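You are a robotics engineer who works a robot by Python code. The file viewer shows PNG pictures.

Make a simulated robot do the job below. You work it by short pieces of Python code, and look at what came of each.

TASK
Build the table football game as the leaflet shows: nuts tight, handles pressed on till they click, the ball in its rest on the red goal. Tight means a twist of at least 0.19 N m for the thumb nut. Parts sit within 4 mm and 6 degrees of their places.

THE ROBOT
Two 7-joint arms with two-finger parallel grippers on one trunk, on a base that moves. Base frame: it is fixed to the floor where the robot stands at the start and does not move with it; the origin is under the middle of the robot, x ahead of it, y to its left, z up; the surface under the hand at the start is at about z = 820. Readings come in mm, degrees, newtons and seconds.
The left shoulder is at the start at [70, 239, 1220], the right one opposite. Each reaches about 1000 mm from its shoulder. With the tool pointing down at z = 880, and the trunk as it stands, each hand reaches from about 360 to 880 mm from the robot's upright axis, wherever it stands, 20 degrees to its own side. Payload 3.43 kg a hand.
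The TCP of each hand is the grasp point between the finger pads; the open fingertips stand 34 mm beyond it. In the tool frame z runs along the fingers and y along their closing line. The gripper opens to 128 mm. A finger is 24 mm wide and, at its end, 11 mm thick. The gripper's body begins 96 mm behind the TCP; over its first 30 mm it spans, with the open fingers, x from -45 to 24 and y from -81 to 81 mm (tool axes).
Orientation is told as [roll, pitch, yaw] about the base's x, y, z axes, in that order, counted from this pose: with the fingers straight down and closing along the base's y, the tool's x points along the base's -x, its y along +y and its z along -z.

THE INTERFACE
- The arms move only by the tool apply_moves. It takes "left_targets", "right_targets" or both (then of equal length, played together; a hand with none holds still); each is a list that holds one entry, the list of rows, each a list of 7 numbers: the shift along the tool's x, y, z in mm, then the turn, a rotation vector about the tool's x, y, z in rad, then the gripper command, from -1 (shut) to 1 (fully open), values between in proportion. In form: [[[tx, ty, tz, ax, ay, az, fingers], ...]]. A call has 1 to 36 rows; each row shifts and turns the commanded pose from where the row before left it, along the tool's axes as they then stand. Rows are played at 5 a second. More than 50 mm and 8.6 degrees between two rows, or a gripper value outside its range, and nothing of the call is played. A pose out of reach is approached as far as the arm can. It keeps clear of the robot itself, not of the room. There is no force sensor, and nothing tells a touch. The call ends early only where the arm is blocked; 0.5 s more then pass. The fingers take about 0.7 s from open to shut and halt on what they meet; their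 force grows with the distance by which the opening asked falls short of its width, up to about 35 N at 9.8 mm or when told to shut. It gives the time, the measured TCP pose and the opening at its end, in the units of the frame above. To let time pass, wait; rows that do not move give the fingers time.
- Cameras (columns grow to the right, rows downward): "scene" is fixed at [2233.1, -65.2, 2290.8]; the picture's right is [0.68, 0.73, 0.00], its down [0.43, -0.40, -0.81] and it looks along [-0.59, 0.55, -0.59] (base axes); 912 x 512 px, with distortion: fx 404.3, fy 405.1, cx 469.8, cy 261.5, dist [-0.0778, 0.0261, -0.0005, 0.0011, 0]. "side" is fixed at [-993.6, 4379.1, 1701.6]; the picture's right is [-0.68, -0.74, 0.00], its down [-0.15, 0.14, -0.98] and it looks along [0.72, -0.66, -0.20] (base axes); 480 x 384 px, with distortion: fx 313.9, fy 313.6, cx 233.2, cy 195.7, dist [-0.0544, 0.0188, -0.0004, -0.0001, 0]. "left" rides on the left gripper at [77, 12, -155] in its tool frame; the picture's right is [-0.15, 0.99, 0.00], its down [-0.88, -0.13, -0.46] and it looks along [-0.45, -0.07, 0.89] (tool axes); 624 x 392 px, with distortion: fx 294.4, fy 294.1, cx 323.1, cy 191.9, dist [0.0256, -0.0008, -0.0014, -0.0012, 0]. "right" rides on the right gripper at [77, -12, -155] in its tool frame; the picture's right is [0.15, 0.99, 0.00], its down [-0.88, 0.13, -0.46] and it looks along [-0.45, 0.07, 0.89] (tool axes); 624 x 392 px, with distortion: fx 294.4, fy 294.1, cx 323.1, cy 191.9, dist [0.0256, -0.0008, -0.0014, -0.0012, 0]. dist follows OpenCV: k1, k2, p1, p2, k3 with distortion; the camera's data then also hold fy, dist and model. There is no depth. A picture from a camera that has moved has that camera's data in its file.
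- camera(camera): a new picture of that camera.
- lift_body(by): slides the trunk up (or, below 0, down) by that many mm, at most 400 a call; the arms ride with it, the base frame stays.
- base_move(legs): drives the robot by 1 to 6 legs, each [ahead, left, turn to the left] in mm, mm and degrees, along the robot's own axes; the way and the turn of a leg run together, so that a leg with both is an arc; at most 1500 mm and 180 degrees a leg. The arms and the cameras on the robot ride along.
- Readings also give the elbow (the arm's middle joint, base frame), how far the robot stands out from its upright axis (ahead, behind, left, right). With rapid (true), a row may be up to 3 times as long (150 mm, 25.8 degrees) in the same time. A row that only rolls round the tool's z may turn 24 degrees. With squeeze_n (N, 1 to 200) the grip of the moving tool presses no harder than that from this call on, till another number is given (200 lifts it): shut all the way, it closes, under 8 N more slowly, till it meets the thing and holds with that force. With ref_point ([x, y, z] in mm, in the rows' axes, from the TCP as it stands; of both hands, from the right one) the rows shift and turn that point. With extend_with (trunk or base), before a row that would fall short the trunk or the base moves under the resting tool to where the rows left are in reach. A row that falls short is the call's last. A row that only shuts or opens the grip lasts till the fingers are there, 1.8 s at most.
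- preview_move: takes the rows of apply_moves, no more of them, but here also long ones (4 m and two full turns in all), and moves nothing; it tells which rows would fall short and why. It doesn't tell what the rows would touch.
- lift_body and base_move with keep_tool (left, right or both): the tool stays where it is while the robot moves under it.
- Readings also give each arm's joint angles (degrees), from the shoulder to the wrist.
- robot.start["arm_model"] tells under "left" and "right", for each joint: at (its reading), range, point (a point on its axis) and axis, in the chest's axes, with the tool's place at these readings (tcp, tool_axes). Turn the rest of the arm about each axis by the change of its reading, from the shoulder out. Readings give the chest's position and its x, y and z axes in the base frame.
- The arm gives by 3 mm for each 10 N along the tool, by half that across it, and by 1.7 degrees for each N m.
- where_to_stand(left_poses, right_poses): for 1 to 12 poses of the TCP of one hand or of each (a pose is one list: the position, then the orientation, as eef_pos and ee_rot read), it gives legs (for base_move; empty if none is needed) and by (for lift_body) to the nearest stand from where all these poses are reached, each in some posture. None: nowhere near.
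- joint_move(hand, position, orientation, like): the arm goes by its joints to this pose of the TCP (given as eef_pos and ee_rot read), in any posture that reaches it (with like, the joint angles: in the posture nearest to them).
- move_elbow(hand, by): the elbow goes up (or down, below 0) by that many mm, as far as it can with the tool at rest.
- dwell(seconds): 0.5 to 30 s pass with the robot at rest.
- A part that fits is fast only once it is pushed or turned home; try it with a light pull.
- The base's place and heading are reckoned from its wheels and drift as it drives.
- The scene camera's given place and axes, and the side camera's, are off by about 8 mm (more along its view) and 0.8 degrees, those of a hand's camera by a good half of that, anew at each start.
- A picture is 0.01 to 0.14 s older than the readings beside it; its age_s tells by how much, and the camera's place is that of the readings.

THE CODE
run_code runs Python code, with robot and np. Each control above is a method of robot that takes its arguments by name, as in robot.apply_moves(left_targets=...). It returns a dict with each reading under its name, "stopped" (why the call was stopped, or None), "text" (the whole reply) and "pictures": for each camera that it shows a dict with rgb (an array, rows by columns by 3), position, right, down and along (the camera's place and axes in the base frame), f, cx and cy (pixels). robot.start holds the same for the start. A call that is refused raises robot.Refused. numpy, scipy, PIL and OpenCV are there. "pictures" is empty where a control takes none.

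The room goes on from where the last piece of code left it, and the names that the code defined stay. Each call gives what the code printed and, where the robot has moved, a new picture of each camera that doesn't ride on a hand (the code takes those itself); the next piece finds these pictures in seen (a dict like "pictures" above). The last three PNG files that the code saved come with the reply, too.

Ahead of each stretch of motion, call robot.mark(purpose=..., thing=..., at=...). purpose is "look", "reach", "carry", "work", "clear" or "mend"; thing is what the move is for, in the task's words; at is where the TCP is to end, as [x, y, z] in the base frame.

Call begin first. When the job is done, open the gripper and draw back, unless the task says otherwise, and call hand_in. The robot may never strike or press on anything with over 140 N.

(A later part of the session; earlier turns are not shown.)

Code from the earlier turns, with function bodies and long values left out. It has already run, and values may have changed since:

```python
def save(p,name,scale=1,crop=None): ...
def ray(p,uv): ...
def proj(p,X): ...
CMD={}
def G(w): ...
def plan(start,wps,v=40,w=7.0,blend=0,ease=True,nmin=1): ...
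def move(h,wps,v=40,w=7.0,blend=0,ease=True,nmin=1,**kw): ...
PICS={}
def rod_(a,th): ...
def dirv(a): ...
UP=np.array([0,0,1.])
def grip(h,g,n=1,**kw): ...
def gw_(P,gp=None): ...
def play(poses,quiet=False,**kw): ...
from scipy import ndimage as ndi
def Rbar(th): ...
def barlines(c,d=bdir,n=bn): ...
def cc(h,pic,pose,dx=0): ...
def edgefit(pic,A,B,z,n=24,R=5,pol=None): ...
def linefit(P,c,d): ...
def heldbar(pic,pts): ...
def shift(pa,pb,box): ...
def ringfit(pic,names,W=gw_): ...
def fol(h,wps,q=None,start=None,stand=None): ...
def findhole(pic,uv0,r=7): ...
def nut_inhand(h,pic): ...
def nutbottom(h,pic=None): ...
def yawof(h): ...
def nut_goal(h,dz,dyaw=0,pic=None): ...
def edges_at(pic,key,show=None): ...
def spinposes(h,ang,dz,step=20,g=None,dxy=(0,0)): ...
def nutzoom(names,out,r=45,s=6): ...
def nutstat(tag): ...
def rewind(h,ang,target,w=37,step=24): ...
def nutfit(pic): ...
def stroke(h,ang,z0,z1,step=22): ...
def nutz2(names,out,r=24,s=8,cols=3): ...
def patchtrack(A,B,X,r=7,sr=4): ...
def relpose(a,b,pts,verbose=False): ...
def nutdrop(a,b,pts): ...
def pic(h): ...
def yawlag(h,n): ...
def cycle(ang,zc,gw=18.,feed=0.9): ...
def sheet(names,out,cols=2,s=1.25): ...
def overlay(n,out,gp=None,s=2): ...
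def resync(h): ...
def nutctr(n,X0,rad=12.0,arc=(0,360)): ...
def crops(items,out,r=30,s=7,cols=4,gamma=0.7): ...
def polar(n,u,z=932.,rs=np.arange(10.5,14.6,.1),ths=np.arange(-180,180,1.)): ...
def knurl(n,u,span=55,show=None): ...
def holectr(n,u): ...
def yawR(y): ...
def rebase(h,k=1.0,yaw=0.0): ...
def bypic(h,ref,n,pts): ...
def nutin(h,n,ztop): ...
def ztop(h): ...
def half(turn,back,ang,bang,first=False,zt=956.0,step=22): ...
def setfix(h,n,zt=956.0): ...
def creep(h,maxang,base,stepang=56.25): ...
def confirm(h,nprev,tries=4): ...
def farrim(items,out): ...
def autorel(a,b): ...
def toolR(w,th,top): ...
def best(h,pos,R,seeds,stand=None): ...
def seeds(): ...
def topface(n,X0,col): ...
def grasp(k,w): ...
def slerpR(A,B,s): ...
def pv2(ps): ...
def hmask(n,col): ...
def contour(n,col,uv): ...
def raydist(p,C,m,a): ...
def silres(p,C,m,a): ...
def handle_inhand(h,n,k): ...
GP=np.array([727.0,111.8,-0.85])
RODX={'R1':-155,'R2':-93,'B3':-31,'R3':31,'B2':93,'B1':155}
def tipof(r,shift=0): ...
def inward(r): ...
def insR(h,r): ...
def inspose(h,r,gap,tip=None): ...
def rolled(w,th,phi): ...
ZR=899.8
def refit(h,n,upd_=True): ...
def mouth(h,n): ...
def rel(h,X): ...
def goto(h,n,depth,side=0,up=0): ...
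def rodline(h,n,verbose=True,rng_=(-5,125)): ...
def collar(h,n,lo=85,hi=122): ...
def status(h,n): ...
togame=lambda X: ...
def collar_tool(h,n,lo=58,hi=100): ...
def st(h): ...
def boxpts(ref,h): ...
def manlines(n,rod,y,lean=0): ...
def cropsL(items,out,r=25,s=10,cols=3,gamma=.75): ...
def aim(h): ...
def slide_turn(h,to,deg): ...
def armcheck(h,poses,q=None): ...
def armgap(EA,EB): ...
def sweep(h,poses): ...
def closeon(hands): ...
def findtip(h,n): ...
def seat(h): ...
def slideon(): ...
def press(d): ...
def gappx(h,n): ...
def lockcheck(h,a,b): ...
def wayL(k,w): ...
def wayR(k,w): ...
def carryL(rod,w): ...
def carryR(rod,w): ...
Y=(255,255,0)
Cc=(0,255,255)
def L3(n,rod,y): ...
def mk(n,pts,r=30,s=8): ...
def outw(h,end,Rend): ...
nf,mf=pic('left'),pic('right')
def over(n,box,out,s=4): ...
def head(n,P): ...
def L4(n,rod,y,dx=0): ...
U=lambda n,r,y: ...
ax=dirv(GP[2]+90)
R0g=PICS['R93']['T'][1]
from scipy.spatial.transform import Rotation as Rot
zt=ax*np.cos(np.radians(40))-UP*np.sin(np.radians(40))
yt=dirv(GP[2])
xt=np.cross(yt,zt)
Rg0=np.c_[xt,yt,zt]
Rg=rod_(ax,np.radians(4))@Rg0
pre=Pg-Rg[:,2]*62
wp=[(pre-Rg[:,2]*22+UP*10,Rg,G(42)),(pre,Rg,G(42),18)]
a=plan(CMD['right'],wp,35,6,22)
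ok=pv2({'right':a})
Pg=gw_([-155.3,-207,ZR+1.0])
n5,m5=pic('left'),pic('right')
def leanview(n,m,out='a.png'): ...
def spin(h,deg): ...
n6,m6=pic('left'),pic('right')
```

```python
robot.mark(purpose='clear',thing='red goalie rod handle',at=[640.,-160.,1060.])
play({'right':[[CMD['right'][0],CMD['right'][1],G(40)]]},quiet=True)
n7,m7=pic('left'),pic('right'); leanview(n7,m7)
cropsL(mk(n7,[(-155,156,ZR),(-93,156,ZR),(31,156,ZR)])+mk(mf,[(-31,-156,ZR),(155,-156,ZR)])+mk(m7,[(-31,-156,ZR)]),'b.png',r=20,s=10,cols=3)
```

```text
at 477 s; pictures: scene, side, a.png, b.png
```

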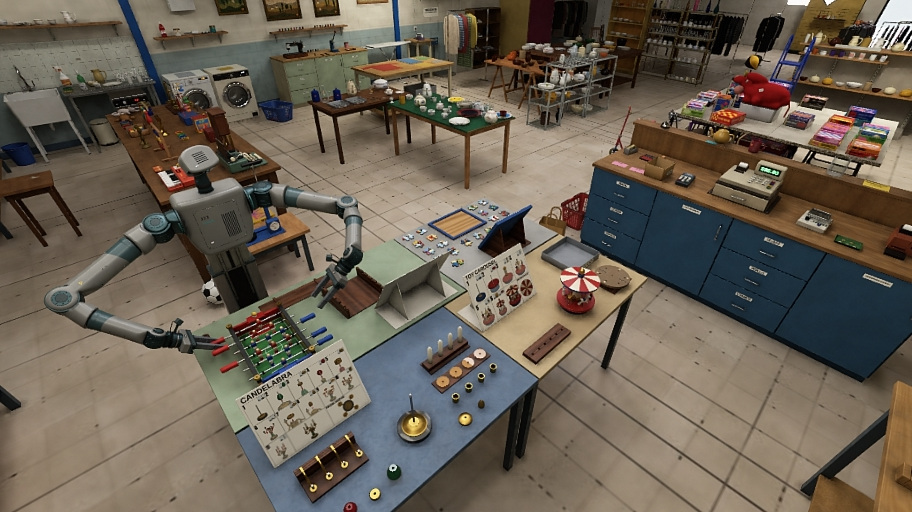

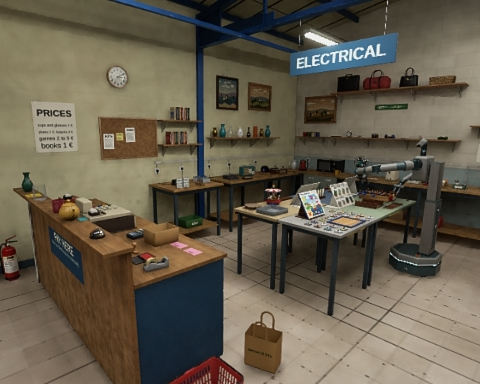

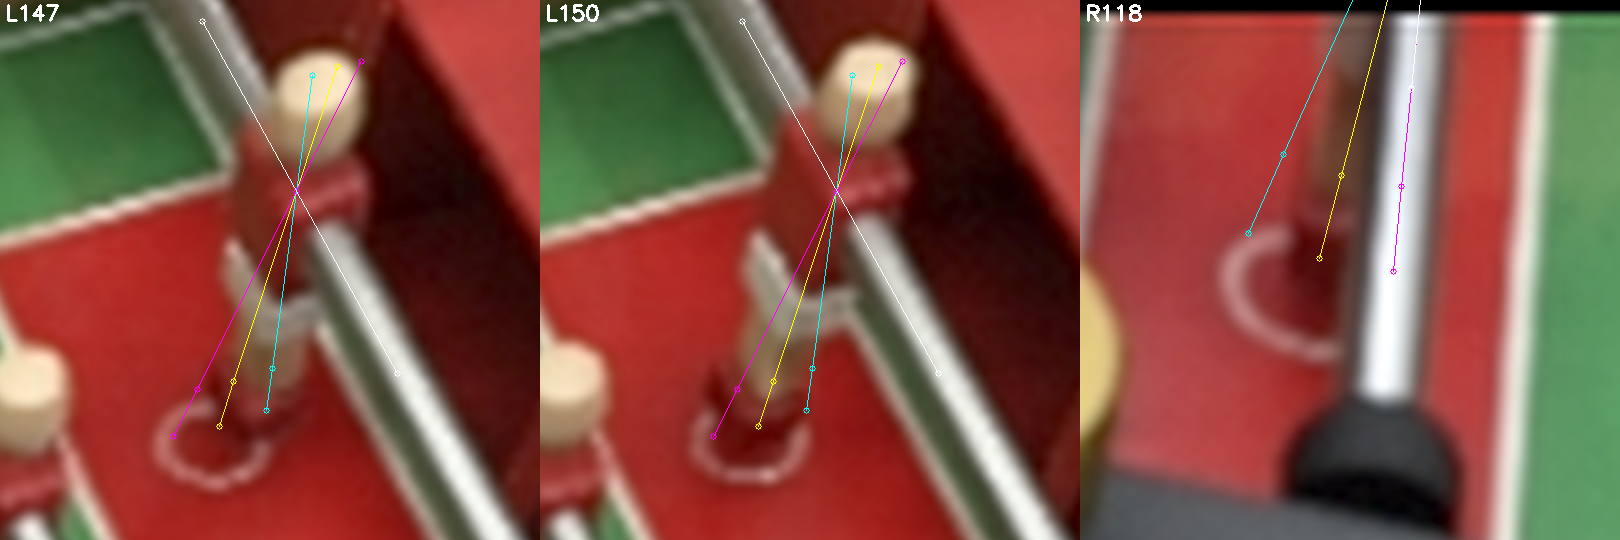

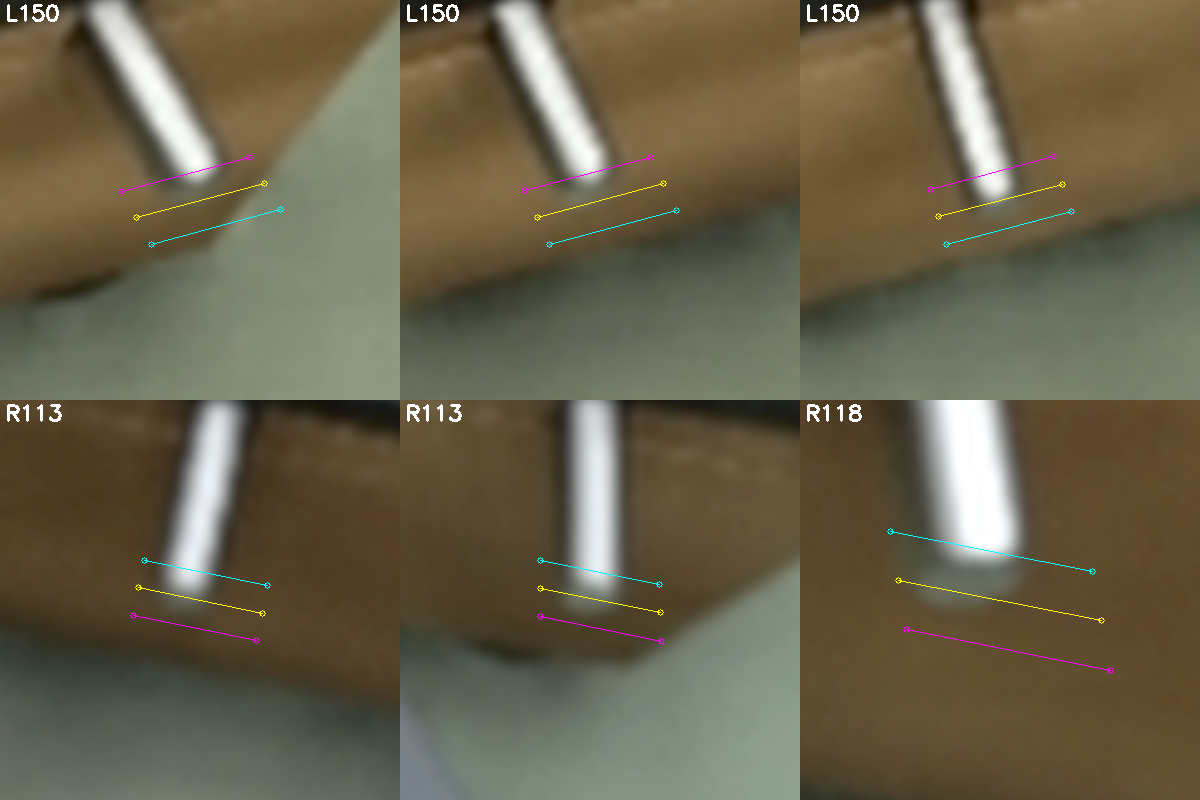

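```python
p,R,_=CMD['right']
wp=[(p-R[:,2]*25,None,G(40),14),(p-R[:,2]*76,None,G(42),24),(np.array([610.,-165.,1060.]),rod_(UP,np.radians(-6))@Rg0,G(110))]
a=plan(CMD['right'],wp,35,6,22)
if pv2({'right':a}):
    robot.mark(purpose='clear',thing='table football game',at=[610.,-165.,1060.])
    play({'right':a})
n8,m8=pic('left'),pic('right'); save(PICS[n8],'a.png',2); save(PICS[m8],'b.png',2)
it=[(n8,U(n8,r,y),L4(n8,r,y)) for r,y in(('R1',0),('R2',45),('B3',0),('R3',0),('B2',-45),('B1',0))]
cropsL(it,'c.png',r=28,s=8,cols=3)
```

```text
9 every row is in reach
right pos [ 611.2 -167.  1059.6] rot [ -0.1  50.3 -96.7] w 110.3 | meas-cmd [ 1.2 -2.  -0.4] [0.3 0.  0.2] J [ 69.  82. -90. 114. 130. -48. 103.]
t 479.4 stopped None chest [151.2, 160.0, 1349.5]
at 479 s; pictures: scene, side, a.png, b.png, c.png
```

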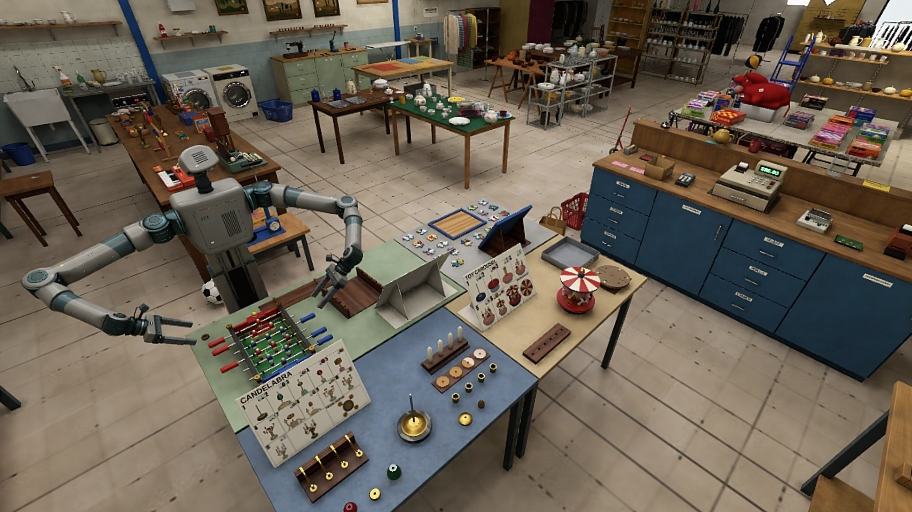

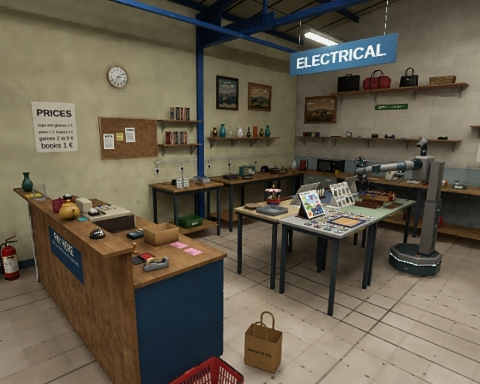

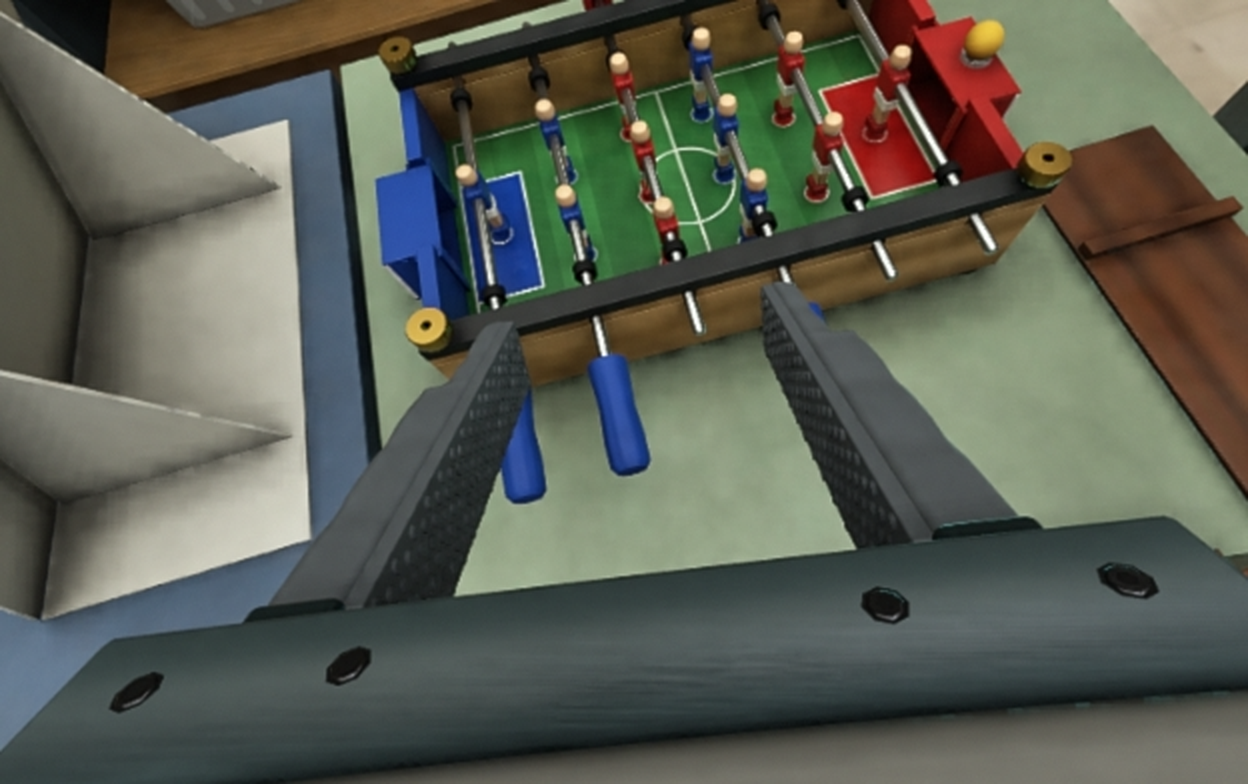

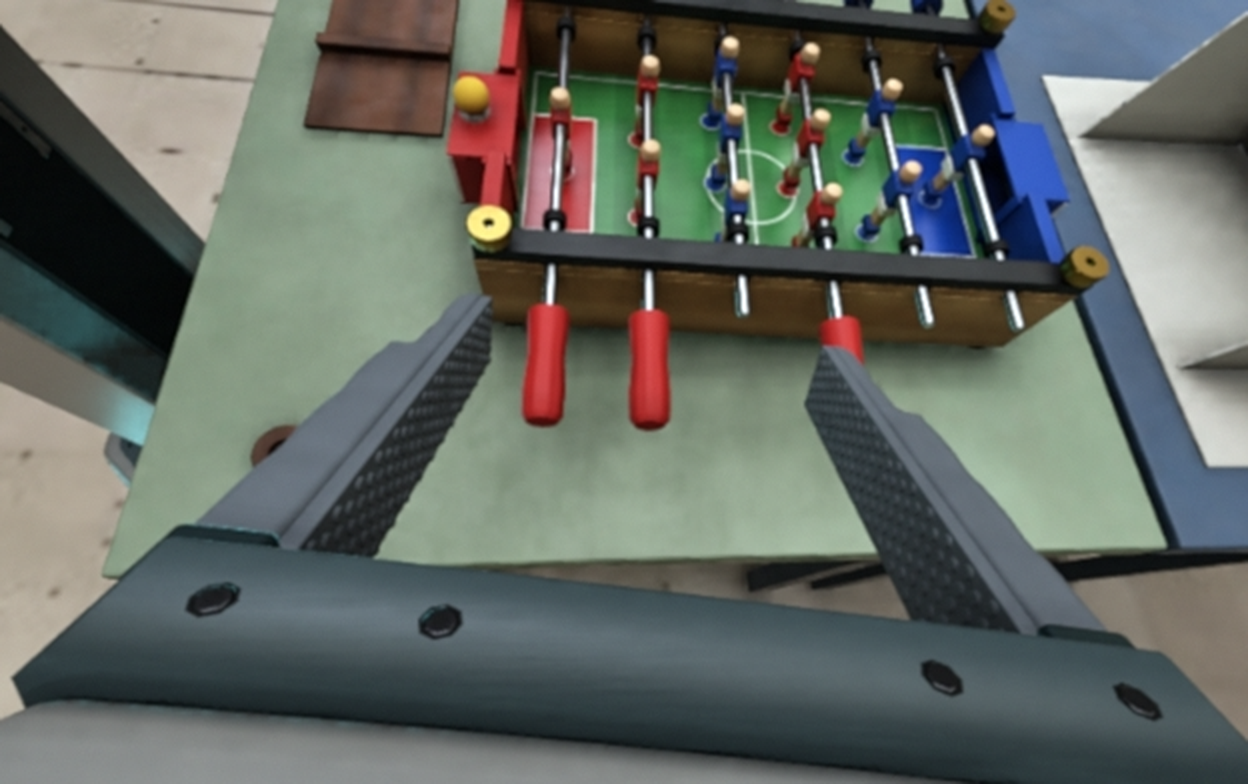

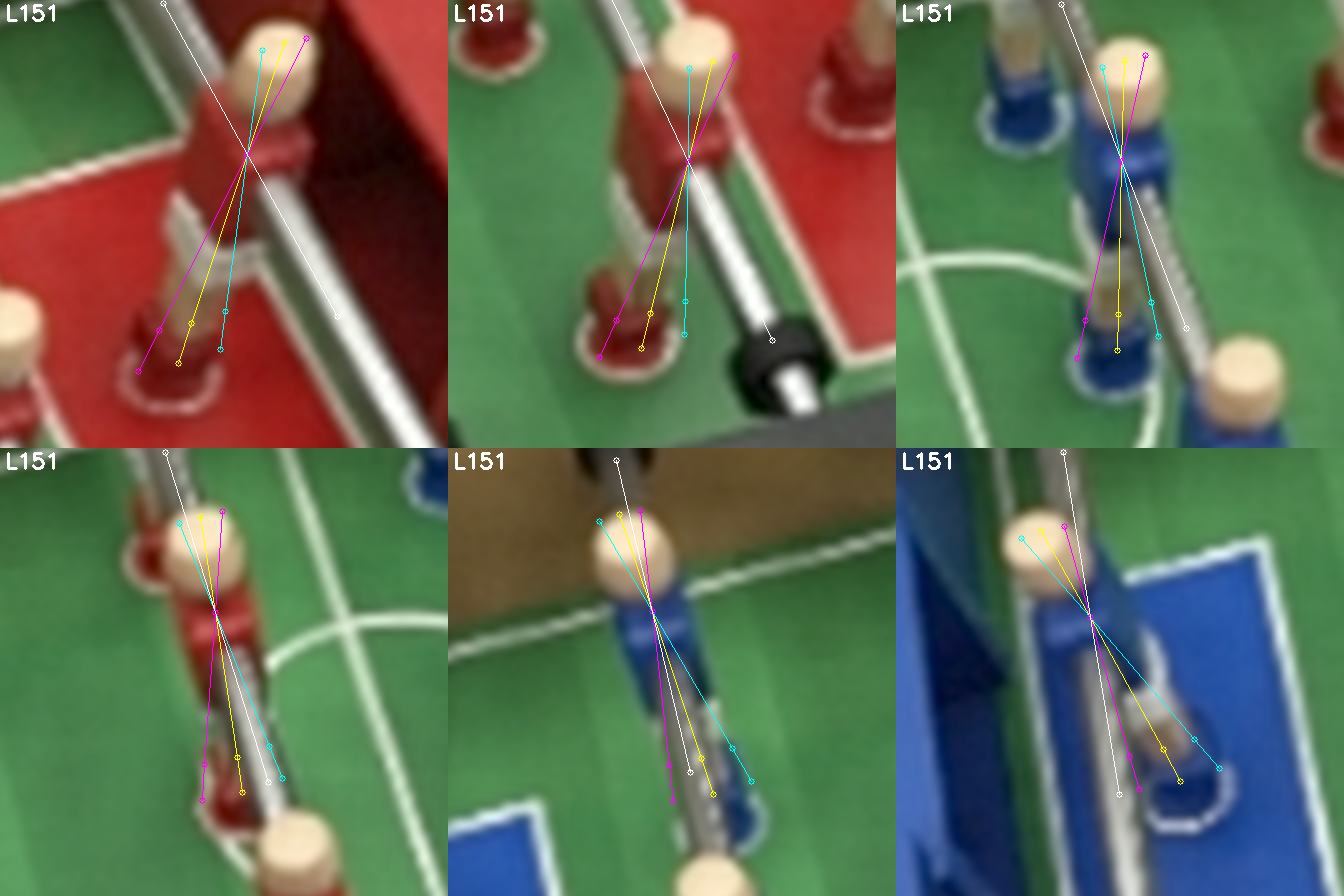

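```python
cropsL([(nf,np.array([491.,28.]),[]),(n8,np.array([491.,28.]),[]),(mf,np.array([209.,48.]),[]),(m8,np.array([236.,50.]),[])],'a.png',r=24,s=8,cols=4)
def ballc(n,u):
    im=PICS[n]['rgb'].astype(float); x0,y0=int(u[0])-16,max(int(u[1])-16,0); c=im[y0:y0+34,x0:x0+34]
    m=(c[...,1]>0.55*c[...,0])&(c[...,2]<0.45*c[...,0])&(c[...,0]>70); cy,cx=ndi.center_of_mass(m); return np.array([x0+cx,y0+cy])
def tri(pairs):
    A=np.zeros((3,3));b=np.zeros(3)
    for n,u in pairs:
        d=ray(PICS[n],u); d=d/np.linalg.norm(d); M=np.eye(3)-np.outer(d,d); A+=M; b+=M@np.array(PICS[n]['position'])
    return np.linalg.solve(A,b)
print(togame(tri([(nf,ballc(nf,(491,21))),(mf,ballc(mf,(208,46)))])).round(1), togame(tri([(n8,ballc(n8,(491,21))),(m8,ballc(m8,(235,47)))])).round(1))
```

```text
[-217.6   -0.3  910.8] [-216.7   -0.1  910.9]
at 479 s; pictures: a.png
```

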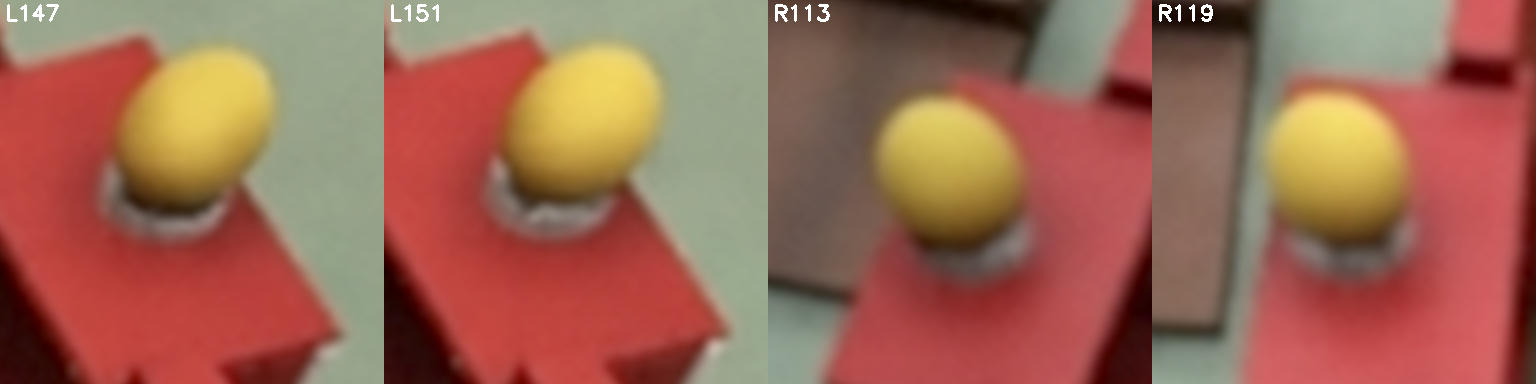

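Request:
hand_in()

```text
Handed in.
```

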